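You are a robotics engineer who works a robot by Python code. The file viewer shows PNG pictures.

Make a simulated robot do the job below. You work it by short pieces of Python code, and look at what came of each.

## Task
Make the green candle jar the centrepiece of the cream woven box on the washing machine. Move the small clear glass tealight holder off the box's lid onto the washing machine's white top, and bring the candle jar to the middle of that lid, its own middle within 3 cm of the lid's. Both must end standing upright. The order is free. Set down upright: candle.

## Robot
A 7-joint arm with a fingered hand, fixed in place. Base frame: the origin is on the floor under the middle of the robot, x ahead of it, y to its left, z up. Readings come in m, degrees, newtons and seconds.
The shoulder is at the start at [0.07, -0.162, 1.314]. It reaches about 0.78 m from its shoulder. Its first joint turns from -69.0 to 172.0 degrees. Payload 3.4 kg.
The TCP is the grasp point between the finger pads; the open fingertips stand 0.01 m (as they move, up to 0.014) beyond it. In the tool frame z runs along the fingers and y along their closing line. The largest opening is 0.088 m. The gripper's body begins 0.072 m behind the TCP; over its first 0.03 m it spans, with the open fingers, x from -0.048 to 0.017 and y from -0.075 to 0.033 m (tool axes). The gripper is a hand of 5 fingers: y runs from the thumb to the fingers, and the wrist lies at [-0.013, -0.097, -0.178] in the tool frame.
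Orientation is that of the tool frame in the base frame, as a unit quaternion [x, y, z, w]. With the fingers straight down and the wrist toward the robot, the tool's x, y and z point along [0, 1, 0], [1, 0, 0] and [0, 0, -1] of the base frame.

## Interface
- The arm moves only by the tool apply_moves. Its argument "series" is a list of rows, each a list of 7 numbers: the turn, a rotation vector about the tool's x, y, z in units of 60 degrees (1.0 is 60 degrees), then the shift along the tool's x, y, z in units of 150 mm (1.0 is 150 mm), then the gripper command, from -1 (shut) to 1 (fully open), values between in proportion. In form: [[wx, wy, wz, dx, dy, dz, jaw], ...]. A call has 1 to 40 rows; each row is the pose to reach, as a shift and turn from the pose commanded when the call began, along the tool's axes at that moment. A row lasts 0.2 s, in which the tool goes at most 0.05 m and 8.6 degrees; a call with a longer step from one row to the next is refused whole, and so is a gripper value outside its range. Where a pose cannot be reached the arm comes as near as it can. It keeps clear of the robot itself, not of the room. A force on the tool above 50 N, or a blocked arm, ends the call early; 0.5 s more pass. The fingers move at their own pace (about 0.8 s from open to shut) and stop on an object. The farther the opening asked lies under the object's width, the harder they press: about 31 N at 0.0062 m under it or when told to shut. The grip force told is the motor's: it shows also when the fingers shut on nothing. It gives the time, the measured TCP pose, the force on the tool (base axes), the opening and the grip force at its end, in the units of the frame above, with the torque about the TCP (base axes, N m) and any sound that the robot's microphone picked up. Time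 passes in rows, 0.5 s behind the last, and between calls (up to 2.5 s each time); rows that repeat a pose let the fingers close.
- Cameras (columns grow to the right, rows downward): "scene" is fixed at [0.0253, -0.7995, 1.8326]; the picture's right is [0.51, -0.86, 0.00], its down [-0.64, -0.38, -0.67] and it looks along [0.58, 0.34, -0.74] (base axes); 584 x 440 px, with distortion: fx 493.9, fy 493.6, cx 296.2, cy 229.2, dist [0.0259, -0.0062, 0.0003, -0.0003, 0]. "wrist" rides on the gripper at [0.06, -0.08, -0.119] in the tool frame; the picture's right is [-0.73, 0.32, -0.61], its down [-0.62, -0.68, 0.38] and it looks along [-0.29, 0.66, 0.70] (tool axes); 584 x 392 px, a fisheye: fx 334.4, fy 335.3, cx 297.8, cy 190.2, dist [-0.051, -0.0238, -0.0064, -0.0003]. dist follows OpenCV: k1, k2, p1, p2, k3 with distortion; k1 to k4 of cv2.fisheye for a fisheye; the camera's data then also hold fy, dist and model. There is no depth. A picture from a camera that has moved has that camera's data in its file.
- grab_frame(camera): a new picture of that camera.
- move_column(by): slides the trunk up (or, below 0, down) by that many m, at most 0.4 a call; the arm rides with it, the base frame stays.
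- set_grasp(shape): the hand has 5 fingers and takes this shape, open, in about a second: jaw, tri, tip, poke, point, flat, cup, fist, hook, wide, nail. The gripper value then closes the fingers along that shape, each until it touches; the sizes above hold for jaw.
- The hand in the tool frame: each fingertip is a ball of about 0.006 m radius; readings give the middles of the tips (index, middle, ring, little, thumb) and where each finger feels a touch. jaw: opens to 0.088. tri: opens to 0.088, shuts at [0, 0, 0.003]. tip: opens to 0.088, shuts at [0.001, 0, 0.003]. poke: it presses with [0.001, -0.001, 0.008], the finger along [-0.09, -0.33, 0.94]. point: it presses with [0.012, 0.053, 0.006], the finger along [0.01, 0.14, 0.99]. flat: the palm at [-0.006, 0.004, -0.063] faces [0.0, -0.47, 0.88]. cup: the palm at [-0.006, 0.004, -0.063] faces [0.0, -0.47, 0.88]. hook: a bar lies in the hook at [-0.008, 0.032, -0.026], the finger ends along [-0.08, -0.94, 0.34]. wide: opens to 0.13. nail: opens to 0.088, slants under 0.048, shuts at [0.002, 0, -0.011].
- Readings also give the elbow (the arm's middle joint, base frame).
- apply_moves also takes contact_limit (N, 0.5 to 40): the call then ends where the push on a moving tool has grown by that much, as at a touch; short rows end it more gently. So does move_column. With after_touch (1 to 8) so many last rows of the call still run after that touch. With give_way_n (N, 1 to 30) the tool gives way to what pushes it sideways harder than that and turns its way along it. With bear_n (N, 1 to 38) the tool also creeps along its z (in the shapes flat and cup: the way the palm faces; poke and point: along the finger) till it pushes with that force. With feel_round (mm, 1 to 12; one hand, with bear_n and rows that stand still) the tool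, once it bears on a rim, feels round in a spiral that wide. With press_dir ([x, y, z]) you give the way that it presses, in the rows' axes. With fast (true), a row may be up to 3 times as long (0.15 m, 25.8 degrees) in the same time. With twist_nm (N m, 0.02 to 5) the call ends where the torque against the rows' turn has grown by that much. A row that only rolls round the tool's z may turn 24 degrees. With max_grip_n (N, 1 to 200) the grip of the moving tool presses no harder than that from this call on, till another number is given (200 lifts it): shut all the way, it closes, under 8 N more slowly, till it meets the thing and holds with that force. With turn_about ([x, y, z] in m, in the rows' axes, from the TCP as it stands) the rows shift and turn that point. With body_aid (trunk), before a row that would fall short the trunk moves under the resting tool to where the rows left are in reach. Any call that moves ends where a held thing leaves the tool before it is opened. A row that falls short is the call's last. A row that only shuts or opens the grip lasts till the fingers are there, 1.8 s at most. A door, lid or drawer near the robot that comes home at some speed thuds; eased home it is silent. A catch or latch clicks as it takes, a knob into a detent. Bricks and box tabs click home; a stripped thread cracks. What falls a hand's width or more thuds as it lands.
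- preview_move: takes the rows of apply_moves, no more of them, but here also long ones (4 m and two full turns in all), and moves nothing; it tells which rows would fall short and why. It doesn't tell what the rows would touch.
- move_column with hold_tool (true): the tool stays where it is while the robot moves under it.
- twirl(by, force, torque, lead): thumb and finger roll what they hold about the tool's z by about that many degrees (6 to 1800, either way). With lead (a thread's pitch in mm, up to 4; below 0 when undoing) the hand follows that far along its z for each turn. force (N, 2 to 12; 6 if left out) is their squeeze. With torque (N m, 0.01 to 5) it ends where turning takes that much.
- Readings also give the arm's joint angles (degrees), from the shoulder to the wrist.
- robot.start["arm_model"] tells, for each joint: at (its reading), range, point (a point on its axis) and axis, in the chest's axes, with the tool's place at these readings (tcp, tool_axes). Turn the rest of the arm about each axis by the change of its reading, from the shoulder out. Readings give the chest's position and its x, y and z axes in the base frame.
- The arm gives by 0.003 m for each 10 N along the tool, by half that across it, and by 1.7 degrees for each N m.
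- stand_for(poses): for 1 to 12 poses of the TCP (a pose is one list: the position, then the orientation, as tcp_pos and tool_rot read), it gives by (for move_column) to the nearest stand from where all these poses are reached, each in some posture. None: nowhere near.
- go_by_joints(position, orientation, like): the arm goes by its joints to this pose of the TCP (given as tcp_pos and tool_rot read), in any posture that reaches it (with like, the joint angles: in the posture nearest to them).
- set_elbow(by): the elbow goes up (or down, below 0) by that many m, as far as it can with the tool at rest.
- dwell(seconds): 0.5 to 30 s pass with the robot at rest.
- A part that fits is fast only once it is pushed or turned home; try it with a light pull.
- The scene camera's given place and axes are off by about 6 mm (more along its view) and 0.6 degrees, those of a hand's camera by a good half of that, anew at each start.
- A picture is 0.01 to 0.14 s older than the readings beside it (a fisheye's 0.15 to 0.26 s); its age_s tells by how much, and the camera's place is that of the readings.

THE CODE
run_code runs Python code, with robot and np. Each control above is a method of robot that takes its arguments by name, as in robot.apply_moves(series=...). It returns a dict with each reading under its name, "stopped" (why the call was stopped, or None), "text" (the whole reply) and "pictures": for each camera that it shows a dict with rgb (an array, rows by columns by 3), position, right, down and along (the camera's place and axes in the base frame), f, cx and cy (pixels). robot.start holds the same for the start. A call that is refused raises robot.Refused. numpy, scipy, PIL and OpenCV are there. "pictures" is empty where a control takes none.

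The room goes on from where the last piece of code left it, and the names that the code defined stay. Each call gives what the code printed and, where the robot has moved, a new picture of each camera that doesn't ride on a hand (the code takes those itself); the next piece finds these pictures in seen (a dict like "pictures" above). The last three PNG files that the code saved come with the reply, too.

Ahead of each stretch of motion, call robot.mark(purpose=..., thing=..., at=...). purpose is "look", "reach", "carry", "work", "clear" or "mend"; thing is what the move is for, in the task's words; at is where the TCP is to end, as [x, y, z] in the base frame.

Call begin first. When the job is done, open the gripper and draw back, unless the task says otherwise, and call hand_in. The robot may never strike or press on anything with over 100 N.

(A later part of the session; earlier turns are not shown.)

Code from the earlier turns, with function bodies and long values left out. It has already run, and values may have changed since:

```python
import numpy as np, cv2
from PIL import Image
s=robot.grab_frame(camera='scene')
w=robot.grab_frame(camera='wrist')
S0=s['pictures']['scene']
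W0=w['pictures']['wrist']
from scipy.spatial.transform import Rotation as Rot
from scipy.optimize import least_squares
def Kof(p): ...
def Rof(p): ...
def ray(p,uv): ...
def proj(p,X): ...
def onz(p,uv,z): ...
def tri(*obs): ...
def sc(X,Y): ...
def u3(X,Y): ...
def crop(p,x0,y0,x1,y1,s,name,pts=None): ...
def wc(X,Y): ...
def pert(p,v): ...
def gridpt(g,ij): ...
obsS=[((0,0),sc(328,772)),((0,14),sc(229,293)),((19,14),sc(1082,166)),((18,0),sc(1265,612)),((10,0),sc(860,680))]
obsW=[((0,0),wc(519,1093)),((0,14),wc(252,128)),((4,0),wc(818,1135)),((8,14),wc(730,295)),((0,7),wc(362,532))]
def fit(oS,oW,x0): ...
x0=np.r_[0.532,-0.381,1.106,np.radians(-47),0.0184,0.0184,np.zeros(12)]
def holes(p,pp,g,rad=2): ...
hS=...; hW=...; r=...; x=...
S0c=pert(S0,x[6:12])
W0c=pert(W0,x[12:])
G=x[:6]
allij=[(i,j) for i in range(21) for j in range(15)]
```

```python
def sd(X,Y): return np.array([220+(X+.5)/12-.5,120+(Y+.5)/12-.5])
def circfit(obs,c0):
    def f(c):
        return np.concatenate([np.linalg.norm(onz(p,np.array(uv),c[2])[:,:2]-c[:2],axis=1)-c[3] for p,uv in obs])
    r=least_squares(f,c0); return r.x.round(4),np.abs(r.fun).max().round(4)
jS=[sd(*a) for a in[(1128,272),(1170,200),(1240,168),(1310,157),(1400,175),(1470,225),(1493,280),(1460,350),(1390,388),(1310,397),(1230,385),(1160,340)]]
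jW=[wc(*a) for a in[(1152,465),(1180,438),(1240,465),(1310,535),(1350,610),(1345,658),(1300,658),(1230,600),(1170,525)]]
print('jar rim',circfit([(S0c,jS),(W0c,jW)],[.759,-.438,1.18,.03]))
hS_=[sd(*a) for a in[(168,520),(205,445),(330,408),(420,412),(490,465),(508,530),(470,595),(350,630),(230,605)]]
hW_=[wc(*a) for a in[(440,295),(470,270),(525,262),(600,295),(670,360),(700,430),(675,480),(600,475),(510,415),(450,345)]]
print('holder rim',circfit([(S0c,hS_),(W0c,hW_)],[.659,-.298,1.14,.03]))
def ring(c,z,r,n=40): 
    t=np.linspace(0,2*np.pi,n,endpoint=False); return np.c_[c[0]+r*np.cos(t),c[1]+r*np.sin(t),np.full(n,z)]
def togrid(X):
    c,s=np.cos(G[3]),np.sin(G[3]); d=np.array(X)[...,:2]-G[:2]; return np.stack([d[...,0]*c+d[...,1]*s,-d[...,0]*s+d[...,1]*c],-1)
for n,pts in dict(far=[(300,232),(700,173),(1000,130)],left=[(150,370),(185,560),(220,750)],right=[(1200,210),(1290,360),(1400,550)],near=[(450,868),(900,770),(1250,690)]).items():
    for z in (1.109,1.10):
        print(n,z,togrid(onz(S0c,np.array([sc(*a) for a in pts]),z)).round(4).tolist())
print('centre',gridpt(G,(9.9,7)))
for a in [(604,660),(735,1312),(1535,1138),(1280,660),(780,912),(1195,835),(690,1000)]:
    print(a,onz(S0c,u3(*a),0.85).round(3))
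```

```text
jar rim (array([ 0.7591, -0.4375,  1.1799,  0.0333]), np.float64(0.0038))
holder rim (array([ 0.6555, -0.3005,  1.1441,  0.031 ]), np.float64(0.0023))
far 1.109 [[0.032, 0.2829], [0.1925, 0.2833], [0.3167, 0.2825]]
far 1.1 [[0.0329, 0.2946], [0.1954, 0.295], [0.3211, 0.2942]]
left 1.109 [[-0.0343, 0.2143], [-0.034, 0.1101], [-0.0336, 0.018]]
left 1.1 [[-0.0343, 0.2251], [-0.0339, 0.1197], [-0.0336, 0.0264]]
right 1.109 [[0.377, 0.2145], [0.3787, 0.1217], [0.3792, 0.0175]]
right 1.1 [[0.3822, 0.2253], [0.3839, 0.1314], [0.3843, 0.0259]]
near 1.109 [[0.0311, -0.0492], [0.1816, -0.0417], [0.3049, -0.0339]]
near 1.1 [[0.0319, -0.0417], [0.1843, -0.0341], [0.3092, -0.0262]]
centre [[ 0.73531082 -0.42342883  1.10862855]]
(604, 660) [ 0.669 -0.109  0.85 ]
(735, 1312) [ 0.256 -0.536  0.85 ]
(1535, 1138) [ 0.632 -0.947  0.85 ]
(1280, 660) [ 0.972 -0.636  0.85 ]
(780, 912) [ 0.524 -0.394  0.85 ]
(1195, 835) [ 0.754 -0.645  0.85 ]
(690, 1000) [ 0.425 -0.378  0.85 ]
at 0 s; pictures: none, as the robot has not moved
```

```python
from scipy.spatial.transform import Slerp
from scipy.interpolate import CubicSpline, PchipInterpolator
def Rdown(yaw):
    a=np.radians(yaw); y=np.array([np.cos(a),np.sin(a),0]); z=np.array([0,0,-1.]); return Rot.from_matrix(np.c_[np.cross(y,z),y,z])
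def Rside(az,pitch):
    a,p=np.radians([az,pitch]); z=np.array([np.cos(a)*np.cos(p),np.sin(a)*np.cos(p),-np.sin(p)]); y=np.array([np.sin(a),-np.cos(a),0]); return Rot.from_matrix(np.c_[np.cross(y,z),y,z])
cur=dict(p=np.array(robot.start['tcp_pos']),R=Rot.from_quat(robot.start['tool_rot']))
def torows(poses):
    return [list(map(float,np.r_[(cur['R'].inv()*R).as_rotvec()/np.radians(60),cur['R'].inv().apply(np.array(p)-cur['p'])/0.15,j])) for p,R,j in poses]
H=np.array([0.6555,-0.3005,1.13]); P=np.array([0.432,-0.547,0.871]); J=np.array([0.759,-0.4375,1.16]); C=np.array([0.7336,-0.4213,1.16])
up=np.array([0,0,1.])
for az,pi in [(5,30),(10,35),(10,40),(10,45),(5,25)]:
    Rs=Rside(az,pi); zs=Rs.apply([0,0,1])
    poses=[(H+.08*up,Rdown(-15),1),(H,Rdown(-15),1),(H+.05*up,Rdown(-15),1),([P[0],P[1],1.15],Rdown(-40),1),(P,Rdown(-40),1),([P[0],P[1],1.15],Rdown(-40),1),(J-.12*zs,Rs,1),(J,Rs,1),(J+.015*up,Rs,1),(C,Rs,1)]
    r=robot.preview_move(series=torows(poses)); print(az,pi,r['text'])
print(r)
```

```text
5 30 would fall short: row 8, 9, 10 (row 8: joint 1, 7 at its end (1 is at the shoulder); short by 0.082 m and 0.0 degrees; another posture of the arm reaches the last pose; with body_aid the robot looks for a place from which the rows are in reach)
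fingertips at the last pose, as now bent (base frame): [[0.742, -0.47, 1.164], [0.736, -0.471, 1.151], [0.727, -0.472, 1.14], [0.706, -0.472, 1.137], [0.731, -0.371, 1.16]]
10 35 would fall short: row 8, 9, 10 (row 8: joint 1, 2, 7 at its end (1 is at the shoulder); short by 0.048 m and 0.0 degrees; another posture of the arm reaches the last pose; with body_aid the robot looks for a place from which the rows are in reach)
fingertips at the last pose, as now bent (base frame): [[0.747, -0.469, 1.163], [0.74, -0.471, 1.151], [0.73, -0.473, 1.141], [0.709, -0.474, 1.14], [0.726, -0.372, 1.159]]
10 40 would fall short: row 8, 9, 10 (row 8: joint 1, 2 at its end (1 is at the shoulder); short by 0.051 m and 0.0 degrees; another posture of the arm reaches the last pose; with body_aid the robot looks for a place from which the rows are in reach)
fingertips at the last pose, as now bent (base frame): [[0.747, -0.469, 1.163], [0.739, -0.471, 1.151], [0.728, -0.473, 1.143], [0.707, -0.475, 1.143], [0.726, -0.372, 1.159]]
10 45 would fall short: row 8, 9, 10 (row 8: joint 1, 2 at its end (1 is at the shoulder); short by 0.058 m and 0.0 degrees; another posture of the arm reaches the last pose; with body_aid the robot looks for a place from which the rows are in reach)
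fingertips at the last pose, as now bent (base frame): [[0.747, -0.469, 1.162], [0.738, -0.471, 1.152], [0.726, -0.473, 1.144], [0.706, -0.475, 1.146], [0.726, -0.372, 1.159]]
5 25 would fall short: row 7, 8, 9, 10 (row 7: joint 1, 7 at its end (1 is at the shoulder); short by 0.005 m and 2.0 degrees; another posture of the arm reaches the last pose; with body_aid the robot looks for a place from which the rows are in reach)
fingertips at the last pose, as now bent (base frame): [[0.742, -0.47, 1.164], [0.737, -0.471, 1.151], [0.728, -0.472, 1.139], [0.708, -0.472, 1.134], [0.731, -0.371, 1.16]]
{'stopped': None, 'text': 'would fall short: row 7, 8, 9, 10 (row 7: joint 1, 7 at its end (1 is at the shoulder); short by 0.005 m and 2.0 degrees; another posture of the arm reaches the last pose; with body_aid the robot looks for a place from which the rows are in reach)\nfingertips at the last pose, as now bent (base frame): [[0.742, -0.47, 1.164], [0.737, -0.471, 1.151], [0.728, -0.472, 1.139], [0.708, -0.472, 1.134], [0.731, -0.371, 1.16]]', 'would fall short': 'row 7, 8, 9, 10 (row 7: joint 1, 7 at its end (1 is at the shoulder); short by 0.005 m and 2.0 degrees; another posture of the arm reaches the last pose; with body_aid the robot looks for a place from which the rows are in reach)', 'fingertips at the last pose, as now bent (base frame)': [[0.742, -0.47, 1.164], [0.737, -0.471, 1.151], [0.728, -0.472, 1.139], [0.708, -0.472, 1.134], [0.731, -0.371, 1.16]], 'pictures': {}}
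at 0 s; pictures: scene
```

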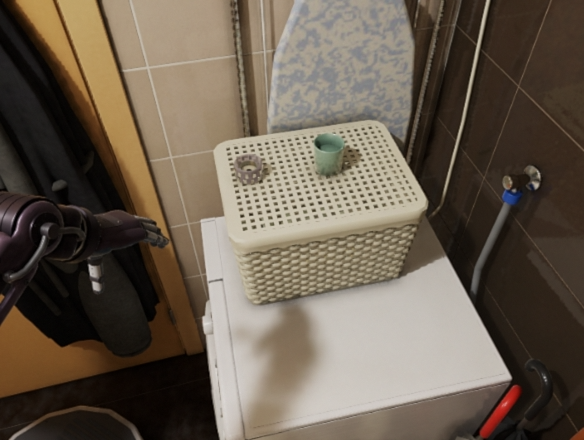

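```python
AM=robot.start['arm_model']; q0=np.array(AM['at']); rng=np.array(AM['range']); pt=np.array(AM['point']); ax=np.array(AM['axis']); ax/=np.linalg.norm(ax,axis=1)[:,None]
chest=np.array(robot.start['chest position']); CA=np.array(robot.start['chest axes']).T
def fk(q,dz=0,full=False):
    R=np.eye(3);t=np.zeros(3);pts=[];axs=[]
    for i in range(7):
        pts.append(R@pt[i]+t);axs.append(R@ax[i])
        Ri=Rot.from_rotvec(ax[i]*np.radians(q[i]-q0[i])).as_matrix()
        t=R@(pt[i]-Ri@pt[i])+t; R=R@Ri
    p=CA@(R@np.array(AM['tcp'])+t)+chest+[0,0,dz]; Rt=CA@R@np.array(AM['tool_axes']).T
    if full: return p,Rt,np.array(pts)@CA.T+chest+[0,0,dz],np.array(axs)@CA.T
    return p,Rt
print(fk(q0))
def ik(p,R,qi,dz=0,w=1e-4):
    Rm=R.as_matrix()
    def f(q):
        a,b=fk(q,dz); return np.r_[a-p,0.2*Rot.from_matrix(b@Rm.T).as_rotvec(),w*np.radians(q-qi)*10]
    r=least_squares(f,np.clip(qi,rng[:,0]+1e-3,rng[:,1]-1e-3),bounds=(rng[:,0],rng[:,1])); return r.x,np.linalg.norm(r.fun[:6])
rs=np.random.RandomState(0)
def sols(p,R,dz=0,n=10):
    out=[]
    for k in range(n):
        q,e=ik(p,R,rng[:,0]+rs.rand(7)*(rng[:,1]-rng[:,0]),dz,1e-5)
        out.append((e,q))
    out.sort(key=lambda a:a[0]); return out
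for n,p,R in [('H',H,Rdown(-15)),('P',P,Rdown(-40)),('J',J,Rside(5,30)),('J',J,Rside(10,40))]:
    print(n)
    for e,q in sols(p,R): print('  ',round(e,4),q.round(0),fk(q,0,True)[2][3].round(2))
```

```text
(array([ 0.26429492, -0.36747548,  1.28144424]), array([[-8.97690000e-04,  1.00000021e+00,  2.00660000e-04],
       [ 1.00000745e+00,  9.01150000e-04, -1.00010000e-03],
       [-1.00049000e-03,  2.01610000e-04, -1.00000794e+00]]))
H
   0.0 [ 87. -16.  85.  68. -62. -63. -42.] [ 0.37 -0.1   1.3 ]
   0.0 [116.  -2. 147.  68.  65.  26. 137.] [ 0.36 -0.17  1.43]
   0.0 [  98.   44. -107.   68. -106.   54. -133.] [ 0.31 -0.36  1.34]
   0.0 [  64.   35.  -35.   68. -145.   81. -154.] [ 0.31 -0.32  1.22]
   0.0 [ 64.  35. -35.  68.  35. -81.  26.] [ 0.31 -0.32  1.22]
   0.0 [ 68.  -8.  47.  68. -35. -81. -25.] [ 0.36 -0.14  1.22]
   0.0 [  72.   42.  -56.   68. -132.   74. -145.] [ 0.31 -0.35  1.25]
   0.0 [ 64.  35. -35.  68.  35. -81.  26.] [ 0.31 -0.32  1.22]
   0.0 [ 68.  -8.  47.  68. 145.  81. 155.] [ 0.36 -0.14  1.22]
   0.0517 [  91.   17. -147.    2.  -28.   62.  172.] [ 0.37 -0.24  1.3 ]
P
   0.0 [ 18.  66. -43.  66.  41. -33.  58.] [ 0.13 -0.44  1.18]
   0.0 [  10.   33.   25.   66. -160.   54. -172.] [ 0.14 -0.34  1.07]
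   0.0 [ 64.  15. 117.  66. 148.  46. 105.] [ 0.33 -0.26  1.17]
   0.0 [  6.  43.  10.  66.  28. -50.  22.] [ 0.12 -0.37  1.09]
   0.0 [ 46.  11.  88.  66. 162.  55. 130.] [ 0.28 -0.25  1.11]
   0.0 [ 27.  16.  59.  66.  -1. -59. -24.] [ 0.21 -0.27  1.06]
   0.0 [ 27.  69. -59.  66.  42. -29.  65.] [ 0.14 -0.44  1.2 ]
   0.0511 [  22.   18.   41.   65.  164.   55. -172.] [ 0.2  -0.27  1.05]
   0.0643 [  51.   38.   32.    2.  164.   33. -172.] [ 0.27 -0.36  1.18]
   0.067 [170. 102. 147.  84.   4. -23. 106.] [ 0.08 -0.46  1.23]
J
   0.0 [ 68.  12.  33.  34. 141.  33. -96.] [ 0.35 -0.24  1.22]
   0.0 [ 68.  12.  33.  34. -39. -33.  84.] [ 0.35 -0.24  1.22]
   0.0 [  94.   32. -137.   34. -127.   28.  -20.] [ 0.34 -0.31  1.31]
   0.0 [  74.   34.  -63.   34. -164.   39.  -50.] [ 0.33 -0.31  1.25]
   0.0 [ 78.   5.  78.  34. -67. -21.  65.] [ 0.37 -0.22  1.26]
   0.0 [ 65.  22.  -5.  34. 164.  39. -77.] [ 0.34 -0.28  1.22]
   0.0 [ 95.  11. 140.  34. 164.  -3. 130.] [ 0.37 -0.24  1.32]
   0.0 [ 65.  22.  -5.  34. 164.  39. -77.] [ 0.34 -0.28  1.22]
   0.0497 [ -66.  147.   14.   62.   44.  -26. -170.] [ 0.32 -0.32  1.39]
   0.0526 [-66. 147.  17.  58.  59. -24. 172.] [ 0.32 -0.32  1.4 ]
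J
   0.0 [  78.   27.  -40.   19. -164.   38.  -83.] [ 0.35 -0.28  1.27]
   0.0 [  87.   23. -143.    5.  116.  -28.   96.] [ 0.36 -0.26  1.27]
   0.0 [ 76.  21.   2.  19. 164.  38. -94.] [ 0.36 -0.27  1.27]
   0.0 [ 78.  16.  42.  18. -49. -34.  76.] [ 0.36 -0.26  1.27]
   0.0 [ 81.  29. -68.  18.  37. -36. 104.] [ 0.35 -0.29  1.28]
   0.0 [ 76.  23. -11.  18.  -6. -39.  89.] [ 0.35 -0.28  1.27]
   0.0173 [ 98.  12. 147.  36. 164.  -7. 115.] [ 0.37 -0.24  1.33]
   0.0209 [100.  12. 147.  42. 106.   1. 172.] [ 0.37 -0.24  1.34]
   0.0478 [  98.   36. -147.   46.   27.  -23. -172.] [ 0.33 -0.33  1.33]
   0.0676 [-66. 147.   3.  54. 164.   1.  68.] [ 0.32 -0.33  1.39]
at 0 s; pictures: none, as the robot has not moved
```

```python
def pv(poses):
    r=robot.preview_move(series=torows(poses)); return r['text'].split('\n')[0]
Rs=Rside(8,33); zs=Rs.apply([0,0,1])
print('direct',pv([(J-.12*zs,Rs,1),(J,Rs,1)]))
print('viaH',pv([(H+.08*up,Rdown(-15),1),(H,Rdown(-15),1),(H+.1*up,Rdown(-15),1),(J-.12*zs,Rs,1),(J,Rs,1)]))
print('far',pv([(H+.08*up,Rdown(-15),1),(H+.08*up+[.06,0,0],Rdown(-15),1)]))
for yaw in (-30,-15,0,15):
    qq=np.array([80,42,-70,65,55,-70,35.])
    q,e=ik(H+.08*up,Rdown(yaw),qq); q2,e2=ik(H,Rdown(yaw),q); print(yaw,q.round(0),e,q2.round(0),e2,fk(q,0,True)[2][3].round(2))
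q,e=ik(H+.08*up,Rdown(-15),np.array([85,44,-80,65,60,-70,40.]))
print(q.round(1))
for s in np.linspace(0,1,11):
    p,R,pts,_=fk(q0+(q-q0)*s,0,True); print(round(s,1),p.round(3),R[:,2].round(2),R[:,1].round(2),pts[3].round(2))
```

```text
direct every row is in reach
viaH would fall short: row 5 (row 5: joint 1, 7 at its end (1 is at the shoulder); short by 0.056 m and 0.0 degrees; another posture of the arm reaches the last pose; with body_aid the robot looks for a place from which the rows are in reach)
far would fall short: row 2 (row 2: joint 1, 2 at its end (1 is at the shoulder); short by 0.033 m and 0.0 degrees; another posture of the arm reaches the last pose; with body_aid the robot looks for a place from which the rows are in reach)
-30 [ 92.  41. -77.  65.  56. -81.  53.] 5.4977008834806715e-06 [ 84.  42. -79.  67.  52. -73.  58.] 1.9009706438261527e-06 [ 0.32 -0.34  1.33]
-15 [ 87.  43. -67.  65.  58. -77.  35.] 9.567384243075269e-07 [ 78.  44. -69.  68.  55. -69.  39.] 1.988839146141479e-06 [ 0.31 -0.35  1.31]
0 [ 86.  44. -65.  62.  67. -73.  16.] 4.746129651795685e-06 [ 77.  45. -66.  65.  64. -64.  18.] 2.0477647815719744e-06 [ 0.31 -0.35  1.31]
15 [ 86.  42. -60.  55.  75. -73.  -6.] 1.0953242145210152e-05 [ 76.  44. -61.  58.  74. -64.  -6.] 2.0948149263720126e-06 [ 0.32 -0.35  1.31]
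[ 91.9  43.6 -76.8  65.3  63.4 -73.7  36.7]
0.0 [ 0.264 -0.367  1.281] [ 0. -0. -1.] [1. 0. 0.] [-0.09 -0.41  1.4 ]
0.1 [ 0.303 -0.386  1.279] [ 0.04  0.06 -1.  ] [ 1.   -0.03  0.04] [-0.05 -0.44  1.38]
0.2 [ 0.343 -0.4    1.273] [ 0.07  0.11 -0.99] [ 1.   -0.06  0.07] [-0.01 -0.46  1.36]
0.3 [ 0.385 -0.409  1.263] [ 0.08  0.15 -0.98] [ 0.99 -0.09  0.07] [ 0.03 -0.47  1.34]
0.4 [ 0.429 -0.41   1.251] [ 0.08  0.18 -0.98] [ 0.99 -0.12  0.06] [ 0.07 -0.47  1.33]
0.5 [ 0.472 -0.405  1.239] [ 0.07  0.19 -0.98] [ 0.99 -0.15  0.04] [ 0.12 -0.47  1.32]
0.6 [ 0.515 -0.393  1.227] [ 0.05  0.19 -0.98] [ 0.99 -0.17  0.02] [ 0.16 -0.46  1.31]
0.7 [ 0.555 -0.376  1.217] [ 0.03  0.17 -0.98] [ 0.98 -0.19  0.  ] [ 0.2  -0.44  1.31]
0.8 [ 0.592 -0.354  1.21 ] [ 0.02  0.13 -0.99] [ 0.98 -0.21 -0.01] [ 0.24 -0.42  1.31]
0.9 [ 0.626 -0.328  1.207] [ 0.    0.07 -1.  ] [ 0.97 -0.23 -0.01] [ 0.28 -0.39  1.32]
1.0 [ 0.655 -0.3    1.21 ] [ 0. -0. -1.] [ 0.97 -0.26  0.  ] [ 0.31 -0.35  1.33]
at 0 s; pictures: scene
```

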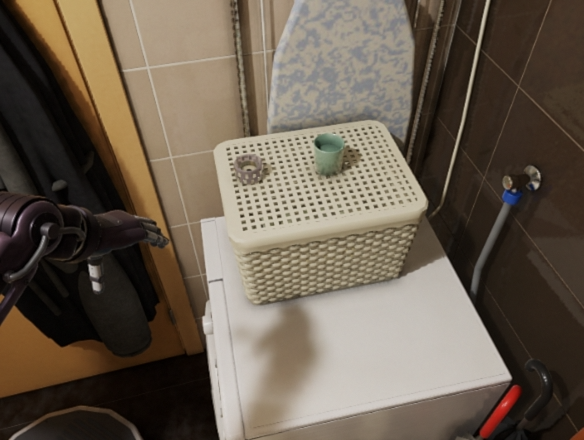

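```python
def show(r):
    print('\n'.join(l for l in r['text'].split('\n') if not l.startswith('chest axes')))
def upd(r):
    cur['p']=np.array(r['tcp_pos']); cur['R']=Rot.from_quat(r['tool_rot']); cur['r']=r
RH=Rdown(-12)
pre=np.array([0.655,-0.297,1.195])
ql,e=ik(pre,RH,np.array([88,44,-74,65,62,-72,32.])); print(ql.round(1),e)
robot.mark(purpose='reach',thing='glass tealight holder',at=[0.656,-0.297,1.13])
r=robot.go_by_joints(position=pre.tolist(),orientation=RH.as_quat().tolist(),like=ql.tolist()); show(r); upd(r)
W1=robot.grab_frame(camera='wrist')['pictures']['wrist']; S1=robot.grab_frame(camera='scene')['pictures']['scene']
Image.fromarray(W1['rgb']).resize((1752,1176),Image.LANCZOS).save('w1.png')
crop(S1,130,60,390,280,6,'s1.png')
```

```text
[ 88.4  44.1 -73.4  66.4  62.3 -72.6  34. ] 5.082549196443034e-07
time: 3.5
tcp_pos: [0.6552, -0.2985, 1.1945]
tool_rot: [0.777, 0.63, -0.002, -0.001]
wrist_force: [-0.7, 0.3, 0.1]
wrist_torque: [-0.01, 0.0, 0.0]
width: 0.0874
grasp_force: 0.1
shape: jaw
fingertips: [[0.0044, 0.0485, 0.0019], [-0.0086, 0.0503, 0.0027], [-0.0231, 0.0496, 0.0005], [-0.0358, 0.0479, -0.0161], [0.0006, -0.0504, 0.0017]]
joint angles: [87.8, 44.5, -73.9, 68.0, 61.9, -72.2, 35.3]
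elbow: [0.3123, -0.3594, 1.3189]
trunk travel left (down, up): [-0.8, 0.14]
chest position: [0.0011, -0.0022, 1.3214]
at 4 s; pictures: scene, w1.png, s1.png
```

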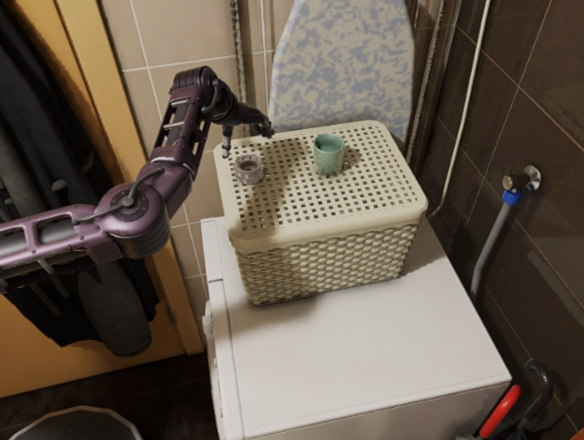

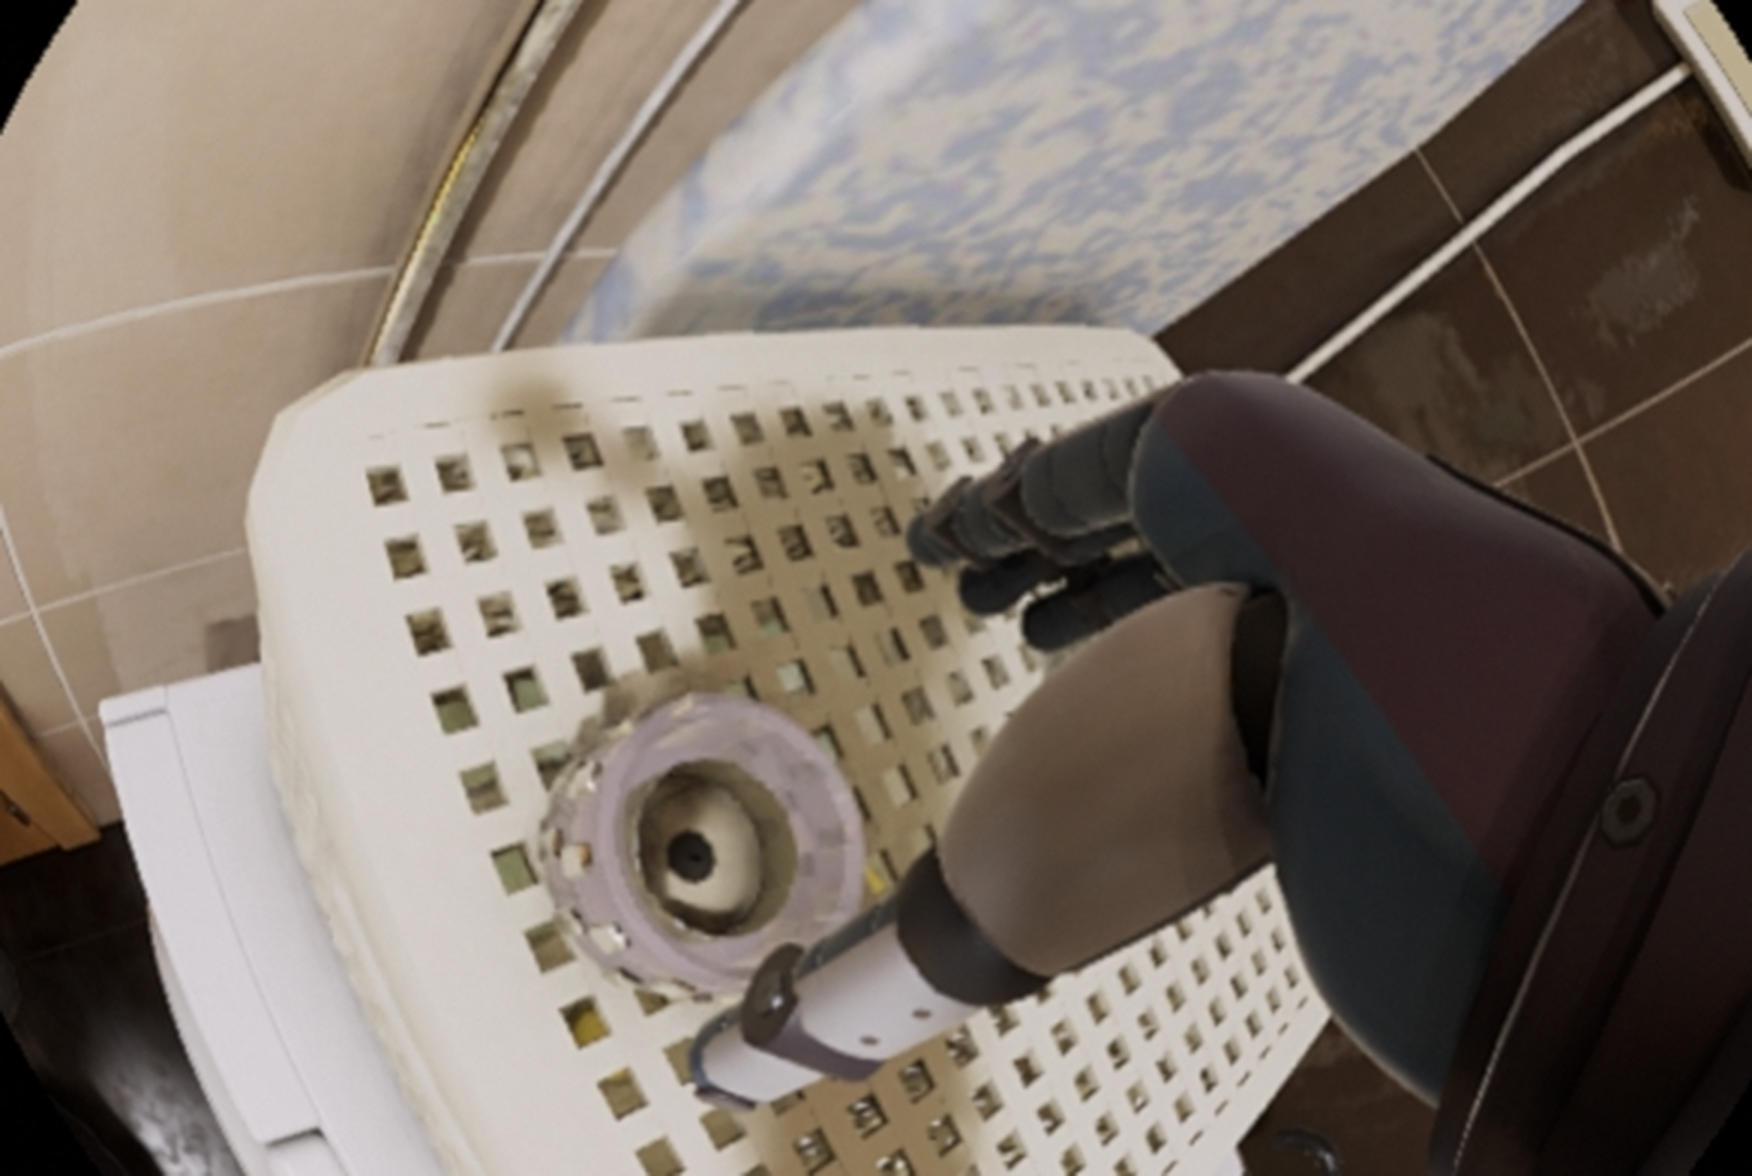

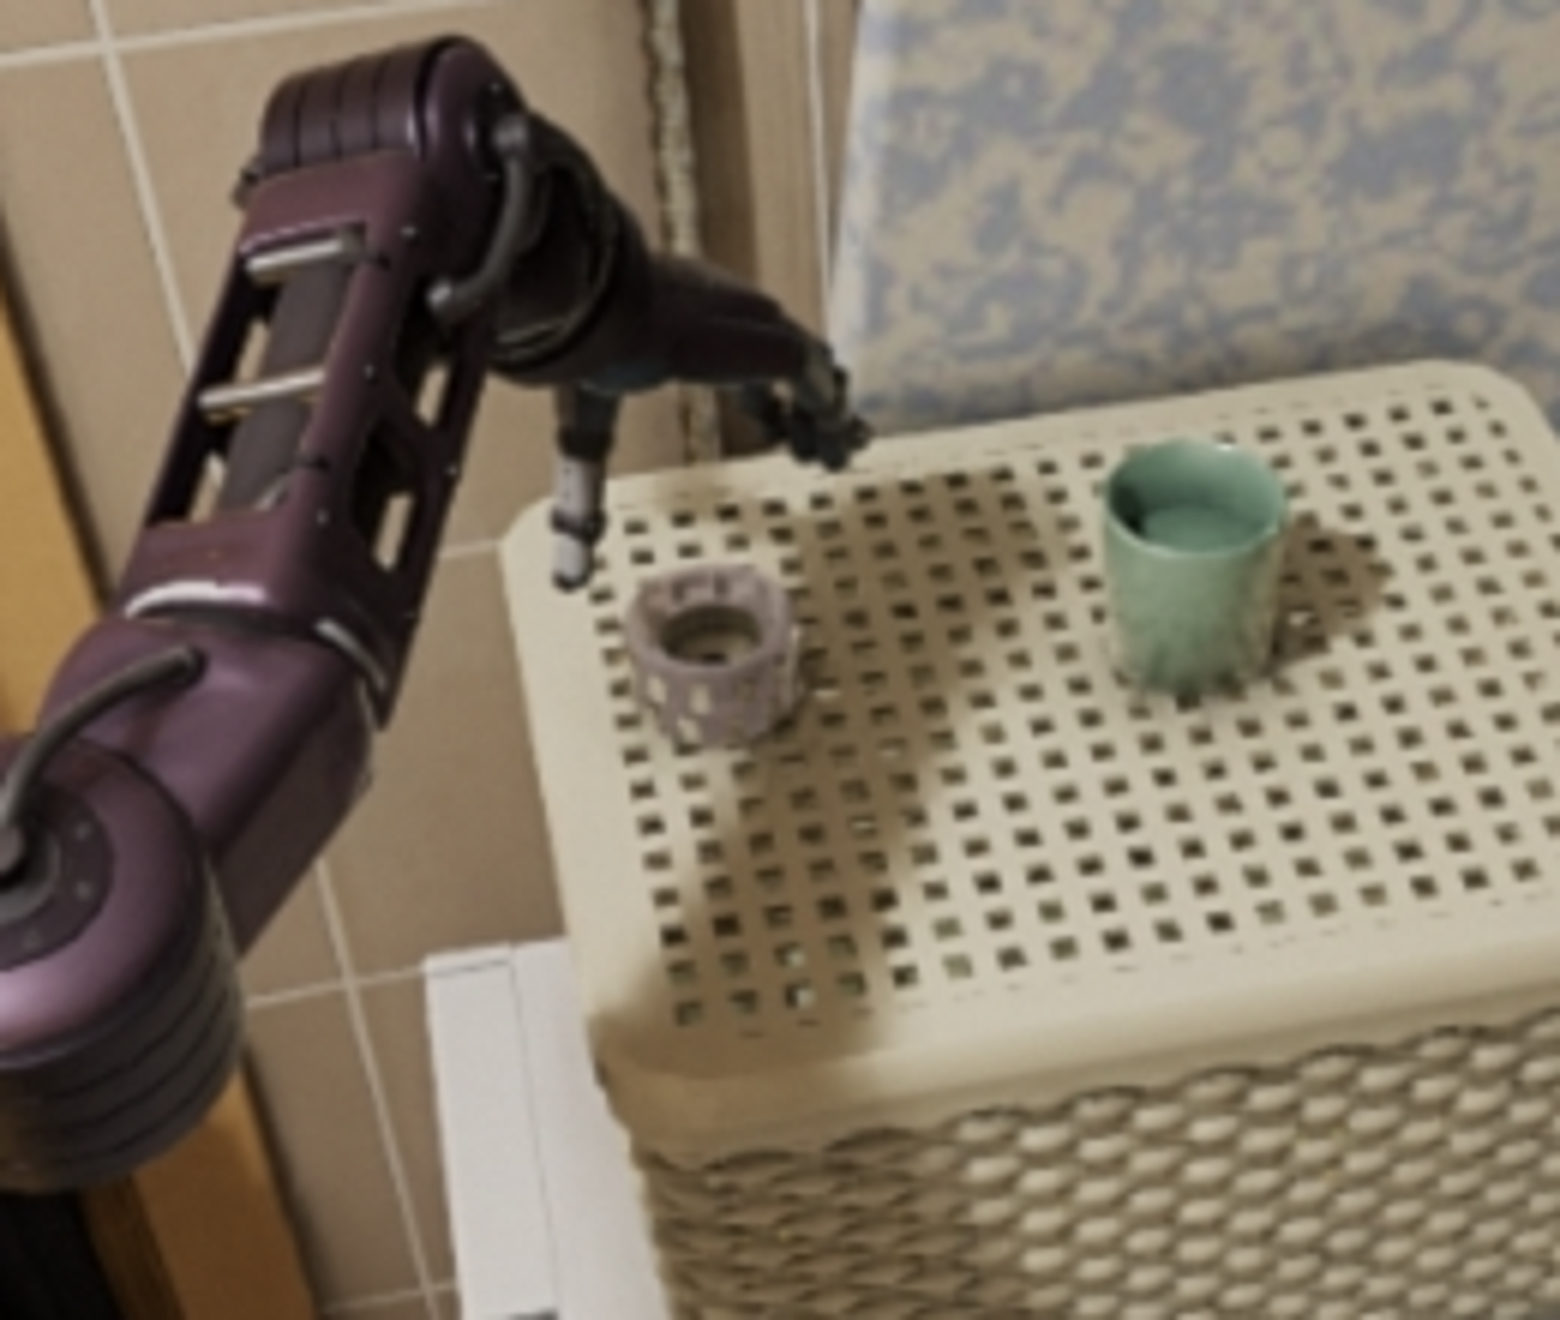

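```python
def pertc(p,v):
    Rc=Rof(p).T; return pert(p,np.r_[Rc@v[:3],Rc@v[3:6]])
def s1(X,Y): return np.array([130+(X+.5)/6-.5,60+(Y+.5)/6-.5])
oW1=[((0,14),u3(387,485)),((1,14),u3(454,473)),((2,14),u3(520,462)),((3,14),u3(582,452)),((4,14),u3(640,443)),((5,14),u3(696,435)),((6,14),u3(747,428)),((7,14),u3(794,421)),((8,14),u3(838,416)),((9,14),u3(878,411)),
((0,13),u3(405,557)),((0,12),u3(427,632)),((0,11),u3(453,710)),((0,10),u3(482,788)),((0,9),u3(515,868)),((0,8),u3(549,946)),((0,7),u3(584,1022)),((0,6),u3(621,1093)),((1,13),u3(474,542)),((1,12),u3(497,614)),((1,11),u3(524,689)),((2,13),u3(541,527)),((2,12),u3(566,598)),((2,11),u3(591,669)),((3,13),u3(604,515)),((3,12),u3(628,582)),((4,13),u3(663,504)),((5,13),u3(719,492)),((6,12),u3(796,542)),((7,11),u3(867,588)),((4,11),u3(716,634))]
Rc0=Rof(W0).T
X=np.r_[G,x[6:12],Rc0.T@x[12:15],Rc0.T@x[15:18],np.zeros(12)]
tipS=[(np.array([0.6552,-0.2985,1.1945])+cur['R'].apply([0.0006,-0.0504,0.0017]),s1(571,574))]
def bundle(views,X):
    def f(x):
        g=x[:6]; a=pert(S0,x[6:12])
        r=[(proj(a,gridpt(g,[o[0] for o in hS]))-np.array([o[1] for o in hS])).ravel()/0.7]
        for k,(p,o,sg) in enumerate(views):
            b=pertc(p,x[12:18]+x[18+6*k:24+6*k]); r.append((proj(b,gridpt(g,[a_[0] for a_ in o]))-np.array([a_[1] for a_ in o])).ravel()/sg)
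            r+= [x[18+6*k:21+6*k]/0.0005,x[21+6*k:24+6*k]/np.radians(.08)]
        for Pt,uv in tipS: r.append((proj(a,Pt)-uv)/1.0)
        r+=[x[6:9]/0.005,x[9:12]/np.radians(.45),x[12:15]/0.003,x[15:18]/np.radians(.4)]
        return np.concatenate(r)
    r=least_squares(f,X,loss='soft_l1',x_scale=0.01); x=r.x
    print('grid',x[:6].round(4),'scene',x[6:9].round(4),np.degrees(x[9:12]).round(2),'wrist',x[12:15].round(4),np.degrees(x[15:18]).round(2),'max',np.abs(r.fun).max().round(2))
    print(np.sqrt(np.diag(np.linalg.inv(r.jac.T@r.jac)))[:6].round(4))
    return x,pert(S0,x[6:12]),[pertc(v[0],x[12:18]+x[18+6*k:24+6*k]) for k,v in enumerate(views)]
views=[(W0,hW,0.7),(W1,oW1,0.6)]
X,S0c,(W0c,W1c)=bundle(views,X); G=X[:6]
print('thumb in scene',proj(S0c,tipS[0][0]),tipS[0][1])
hW1=[u3(*a) for a in[(592,850),(603,780),(640,718),(710,692),(780,712),(835,765),(864,850),(850,910),(720,990),(660,965),(610,910)]]
print('holder rim',circfit([(S0c,hS_),(W0c,hW_),(W1c,hW1)],[.659,-.298,1.14,.03]))
hc=circfit([(S0c,hS_),(W0c,hW_),(W1c,hW1)],[.659,-.298,1.14,.03])[0]
print('jar rim',circfit([(S0c,jS),(W0c,jW)],[.759,-.438,1.18,.03]))
print('wick',tri((S0c,sd(347,602)),(W1c,u3(690,856))))
tips=cur['p']+cur['R'].apply(cur['r']['fingertips'])
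pts=np.r_[ring(hc,hc[2],hc[3]),ring(hc,G[2],hc[3]-.003),tips]
crop(W1,150,140,400,390,6,'a.png',proj(W1c,np.r_[pts,gridpt(G,allij)]))
crop(S1,210,110,360,200,10,'b.png',proj(S0c,pts))
crop(W0,220,0,420,170,8,'c.png',proj(W0c,pts))
```

```text
grid [ 0.5215 -0.3825  1.1099 -0.8176  0.0179  0.0179] scene [-0.0028 -0.0001 -0.0028] [ 0.19  0.68 -0.17] wrist [ 0.0028 -0.0008  0.0022] [ 0.04  0.   -0.56] max 2.12
[0.0023 0.0025 0.003  0.0028 0.0001 0.0001]
thumb in scene [225.37460843 155.34788476] [224.75 155.25]
holder rim (array([ 0.6533, -0.3039,  1.1457,  0.0305]), np.float64(0.0027))
jar rim (array([ 0.7576, -0.44  ,  1.1808,  0.0331]), np.float64(0.0039))
wick (array([ 0.6531, -0.304 ,  1.1259]), [array([-0.1,  0.1]), array([ 0.4, -0.4])])
at 4 s; pictures: a.png, b.png, c.png
```

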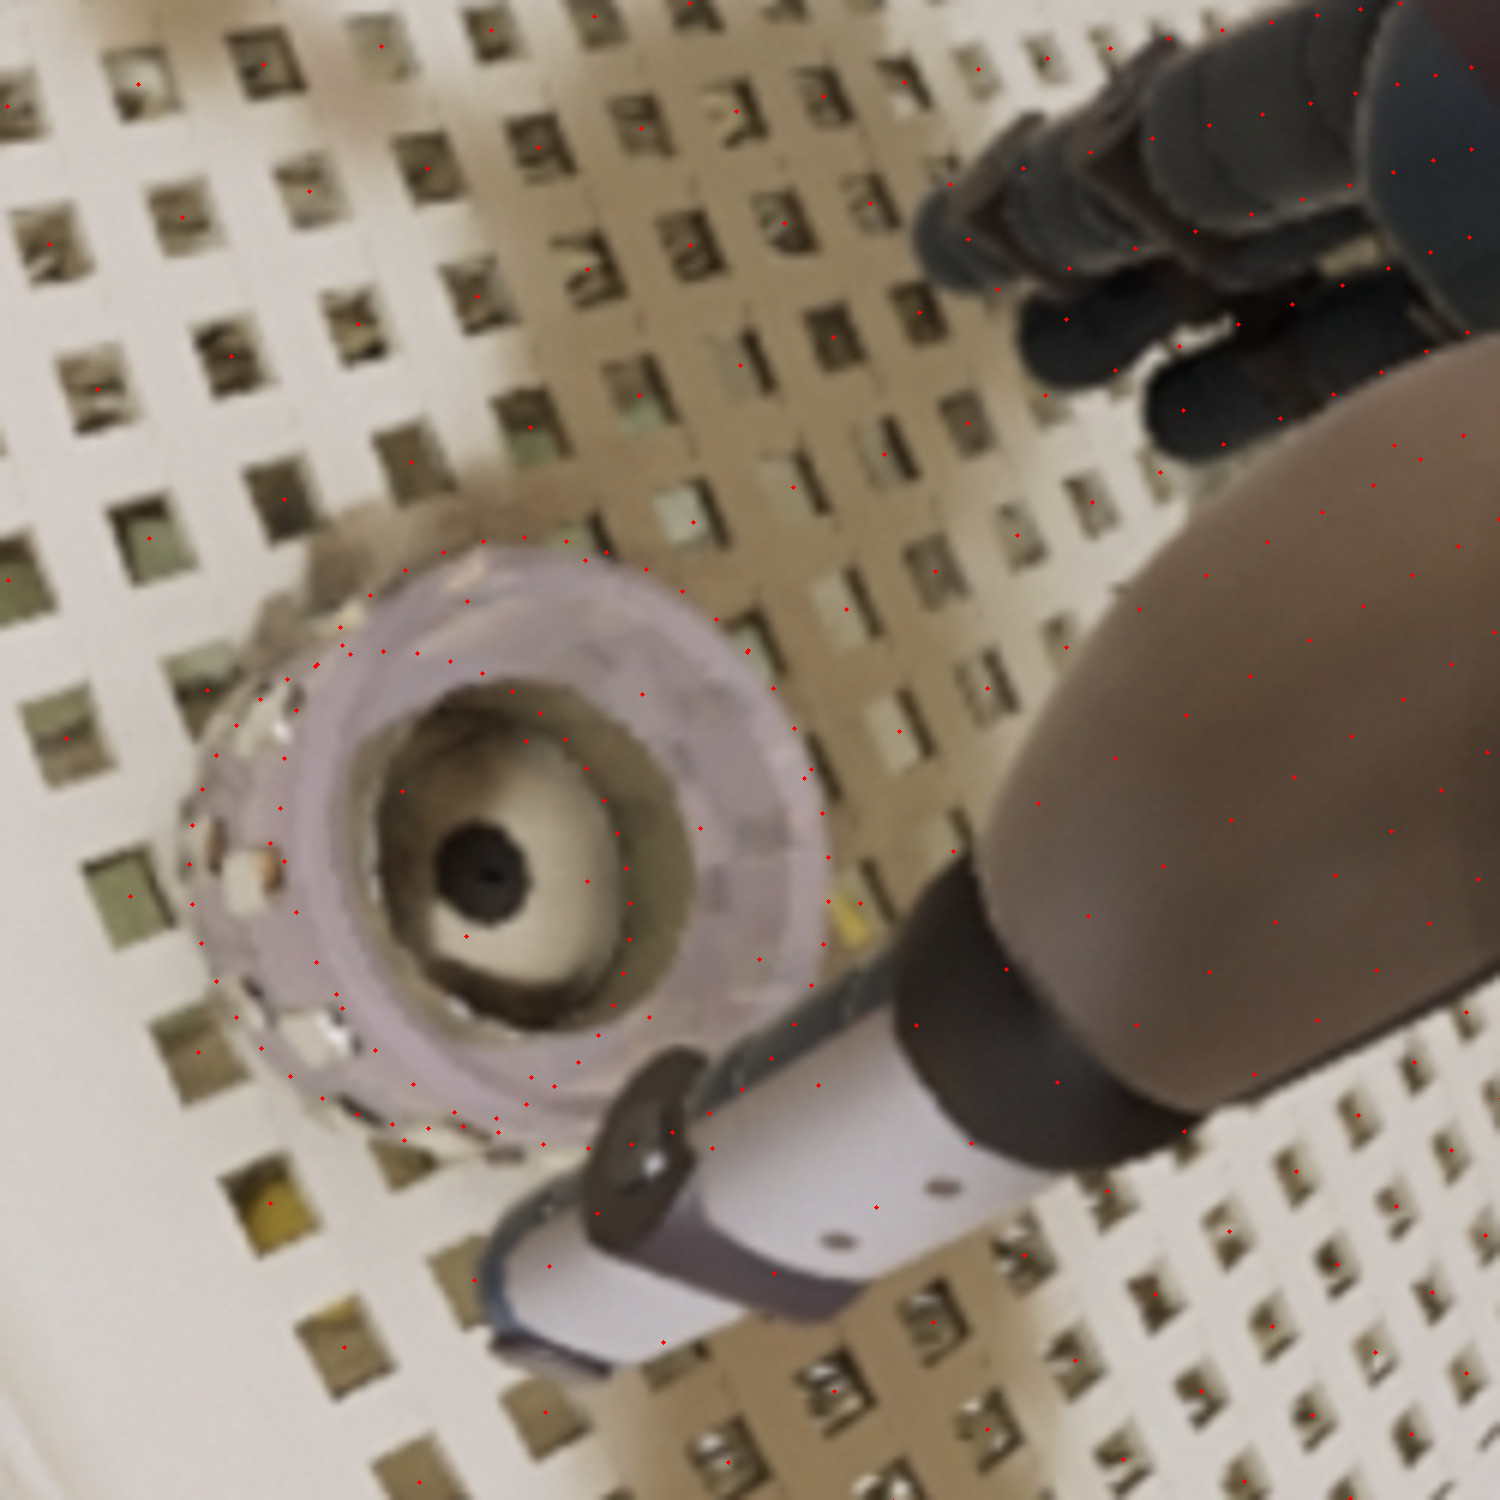

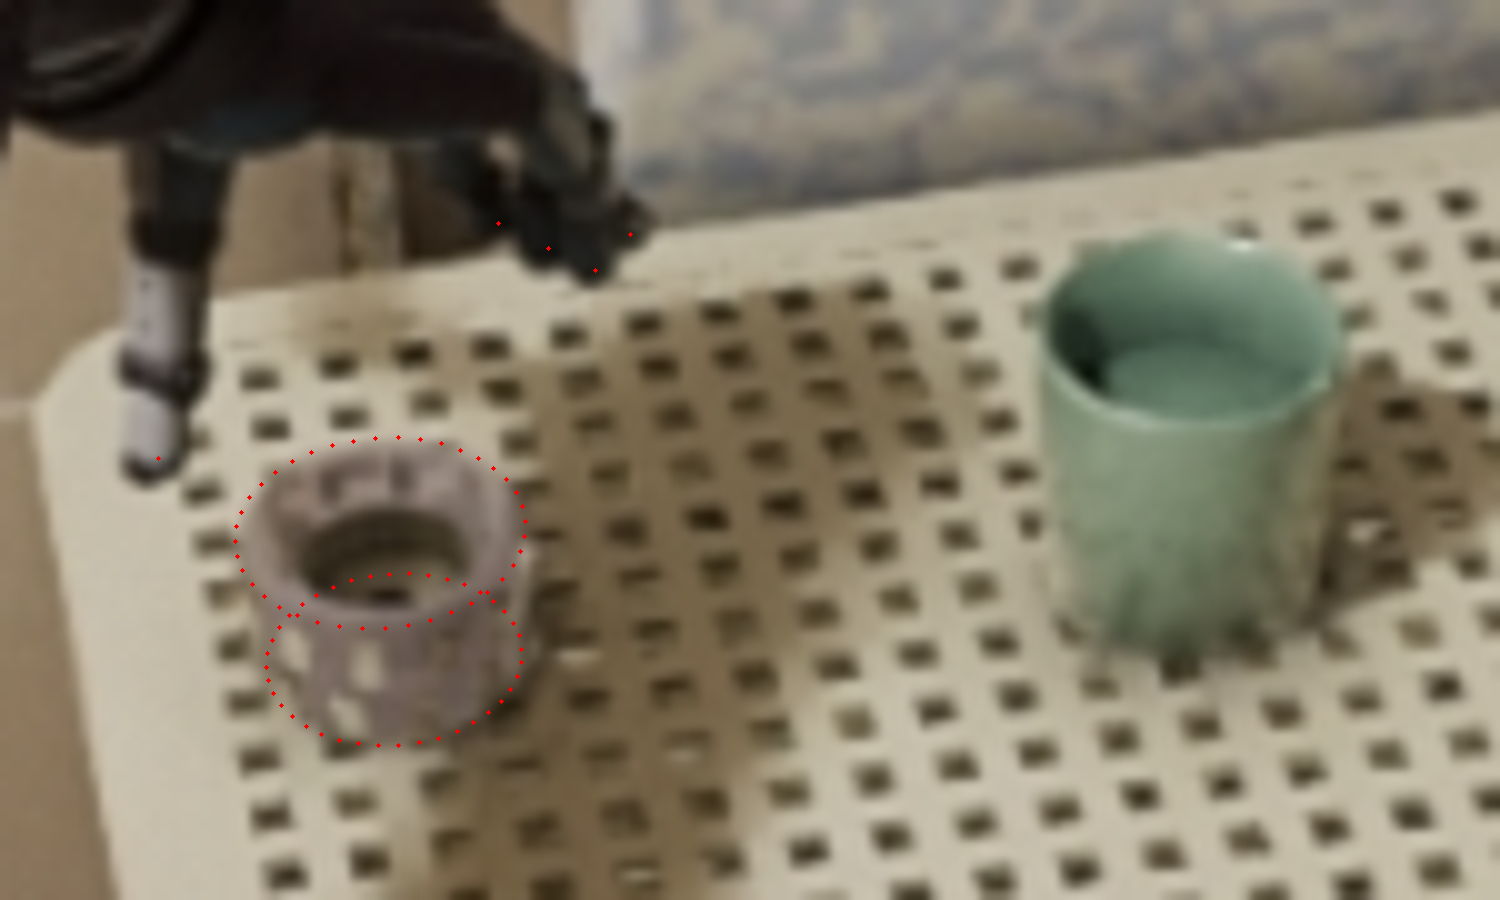

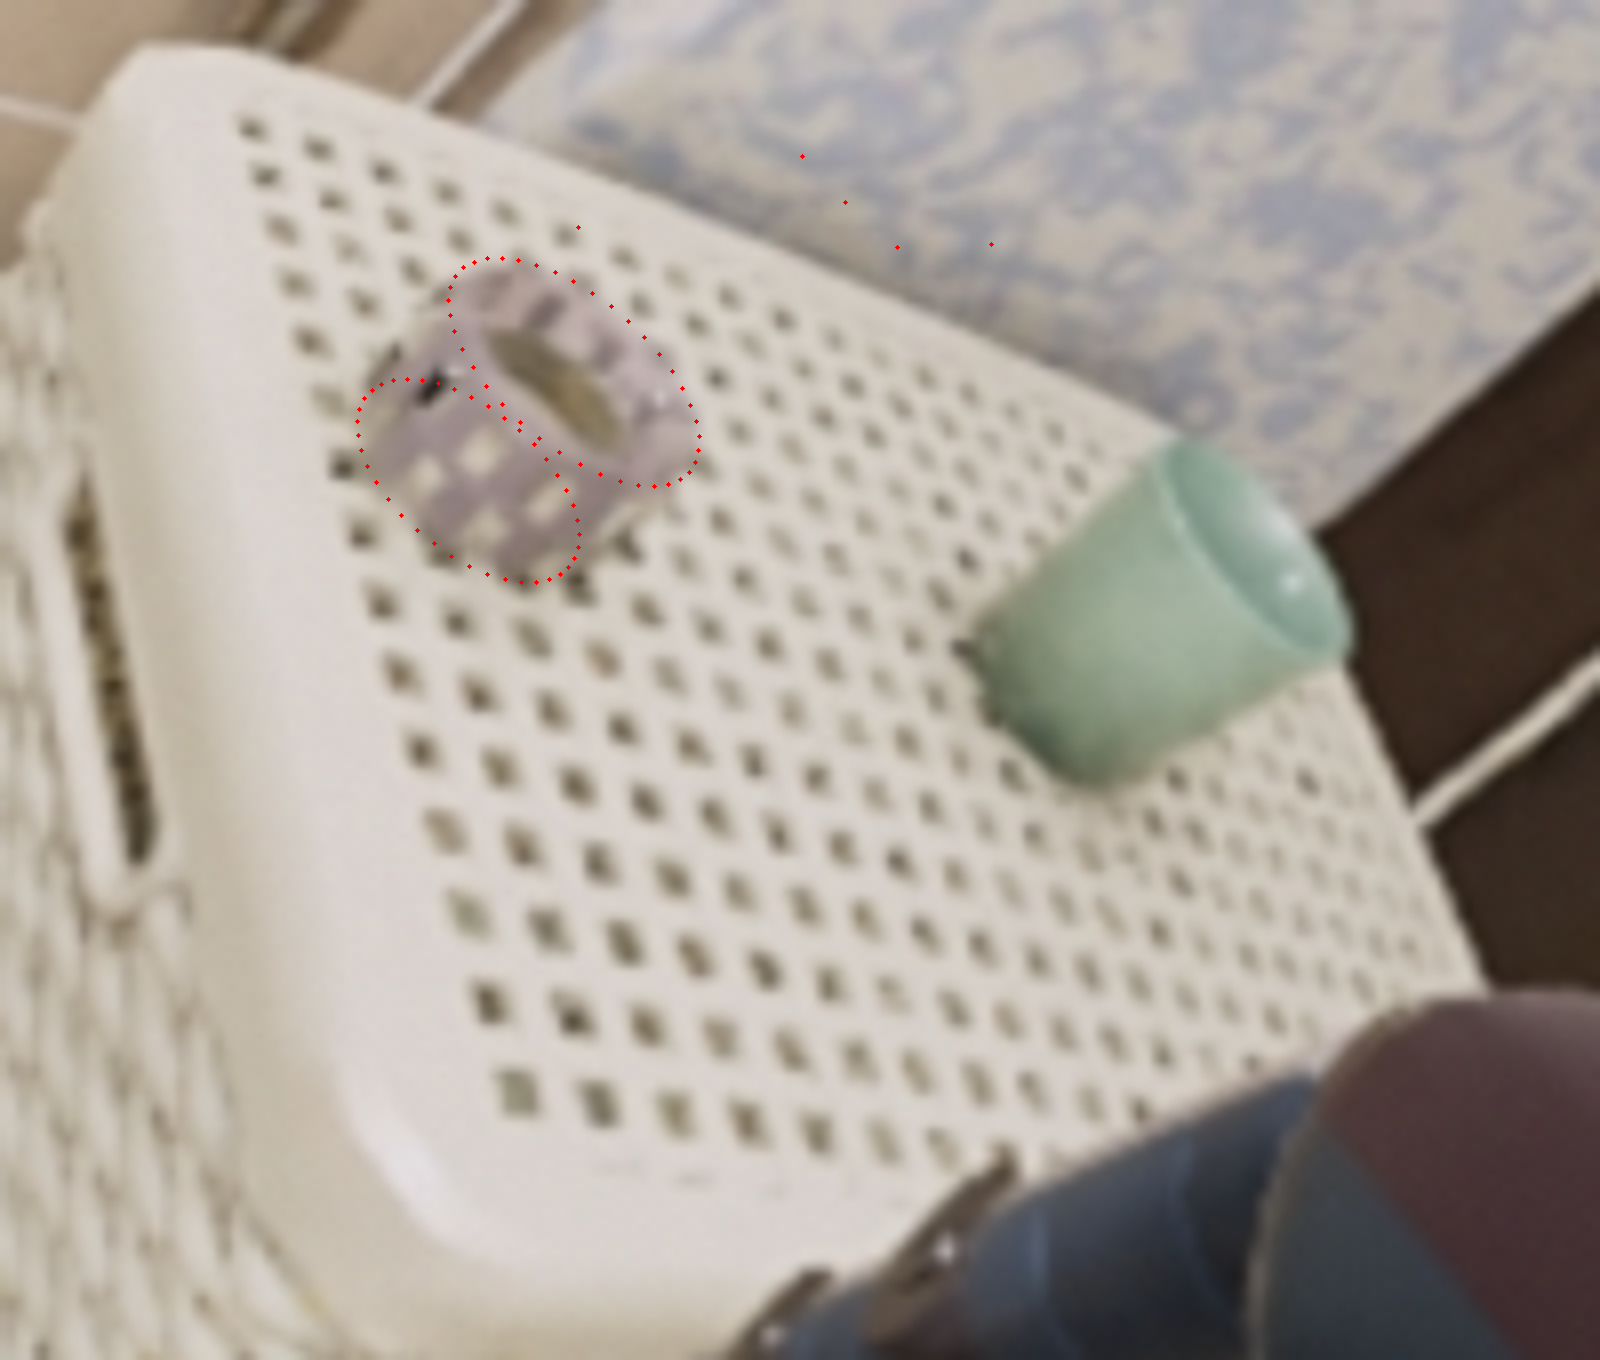

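```python
def ease(n): 
    t=np.arange(1,n+1)/n; return t*t*(3-2*t)
def line(p0,R0,p1,R1,n,j0,j1=None):
    j1=j0 if j1 is None else j1; sl=Slerp([0,1],Rot.concatenate([R0,R1]))
    return [(np.array(p0)+(np.array(p1)-p0)*s,sl(s),j0+(j1-j0)*s) for s in ease(n)]
Hg=np.array([0.6535,-0.3038,1.1295])+RH.apply([0.004,0,0])
poses=line(cur['p'],cur['R'],Hg,RH,5,1)
print(pv(poses))
r=robot.apply_moves(series=torows(poses+[(Hg,RH,1),(Hg,RH,-1)]),max_grip_n=10); show(r); upd(r)
W2=robot.grab_frame(camera='wrist')['pictures']['wrist']; S2=robot.grab_frame(camera='scene')['pictures']['scene']
Image.fromarray(W2['rgb']).resize((1168,784),Image.LANCZOS).save('w.png')
crop(S2,190,100,370,220,7,'s.png')
```

```text
every row is in reach
time: 6.7
tcp_pos: [0.654, -0.2993, 1.1311]
tool_rot: [0.777, 0.63, 0.003, 0.0]
wrist_force: [-0.9, 0.5, -0.1]
mean force: [0.15, -0.13, 0.02]
wrist_torque: [0.0, -0.04, 0.0]
width: 0.0533
grasp_force: 9.9
shape: jaw
fingertips: [[0.0047, 0.0317, 0.0042], [-0.0093, 0.0338, 0.0035], [-0.023, 0.029, 0.0], [-0.0362, 0.0284, -0.0105], [-0.0002, -0.0326, 0.0035]]
touch: [[0.0044, 0.0282, 0.0039], [-0.0093, 0.0289, 0.0023], [-0.0204, 0.0252, 0.0002], -, [0.0001, -0.0286, 0.0033]]
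joint angles: [80.1, 45.4, -74.1, 69.4, 58.4, -65.2, 38.3]
elbow: [0.3062, -0.3604, 1.2849]
joints allow a turn about the tool's z of: [70.0, -60.0]
trunk travel left (down, up): [-0.807, 0.133]
chest position: [0.0011, -0.0021, 1.3215]
at 7 s; pictures: scene, w.png, s.png
```

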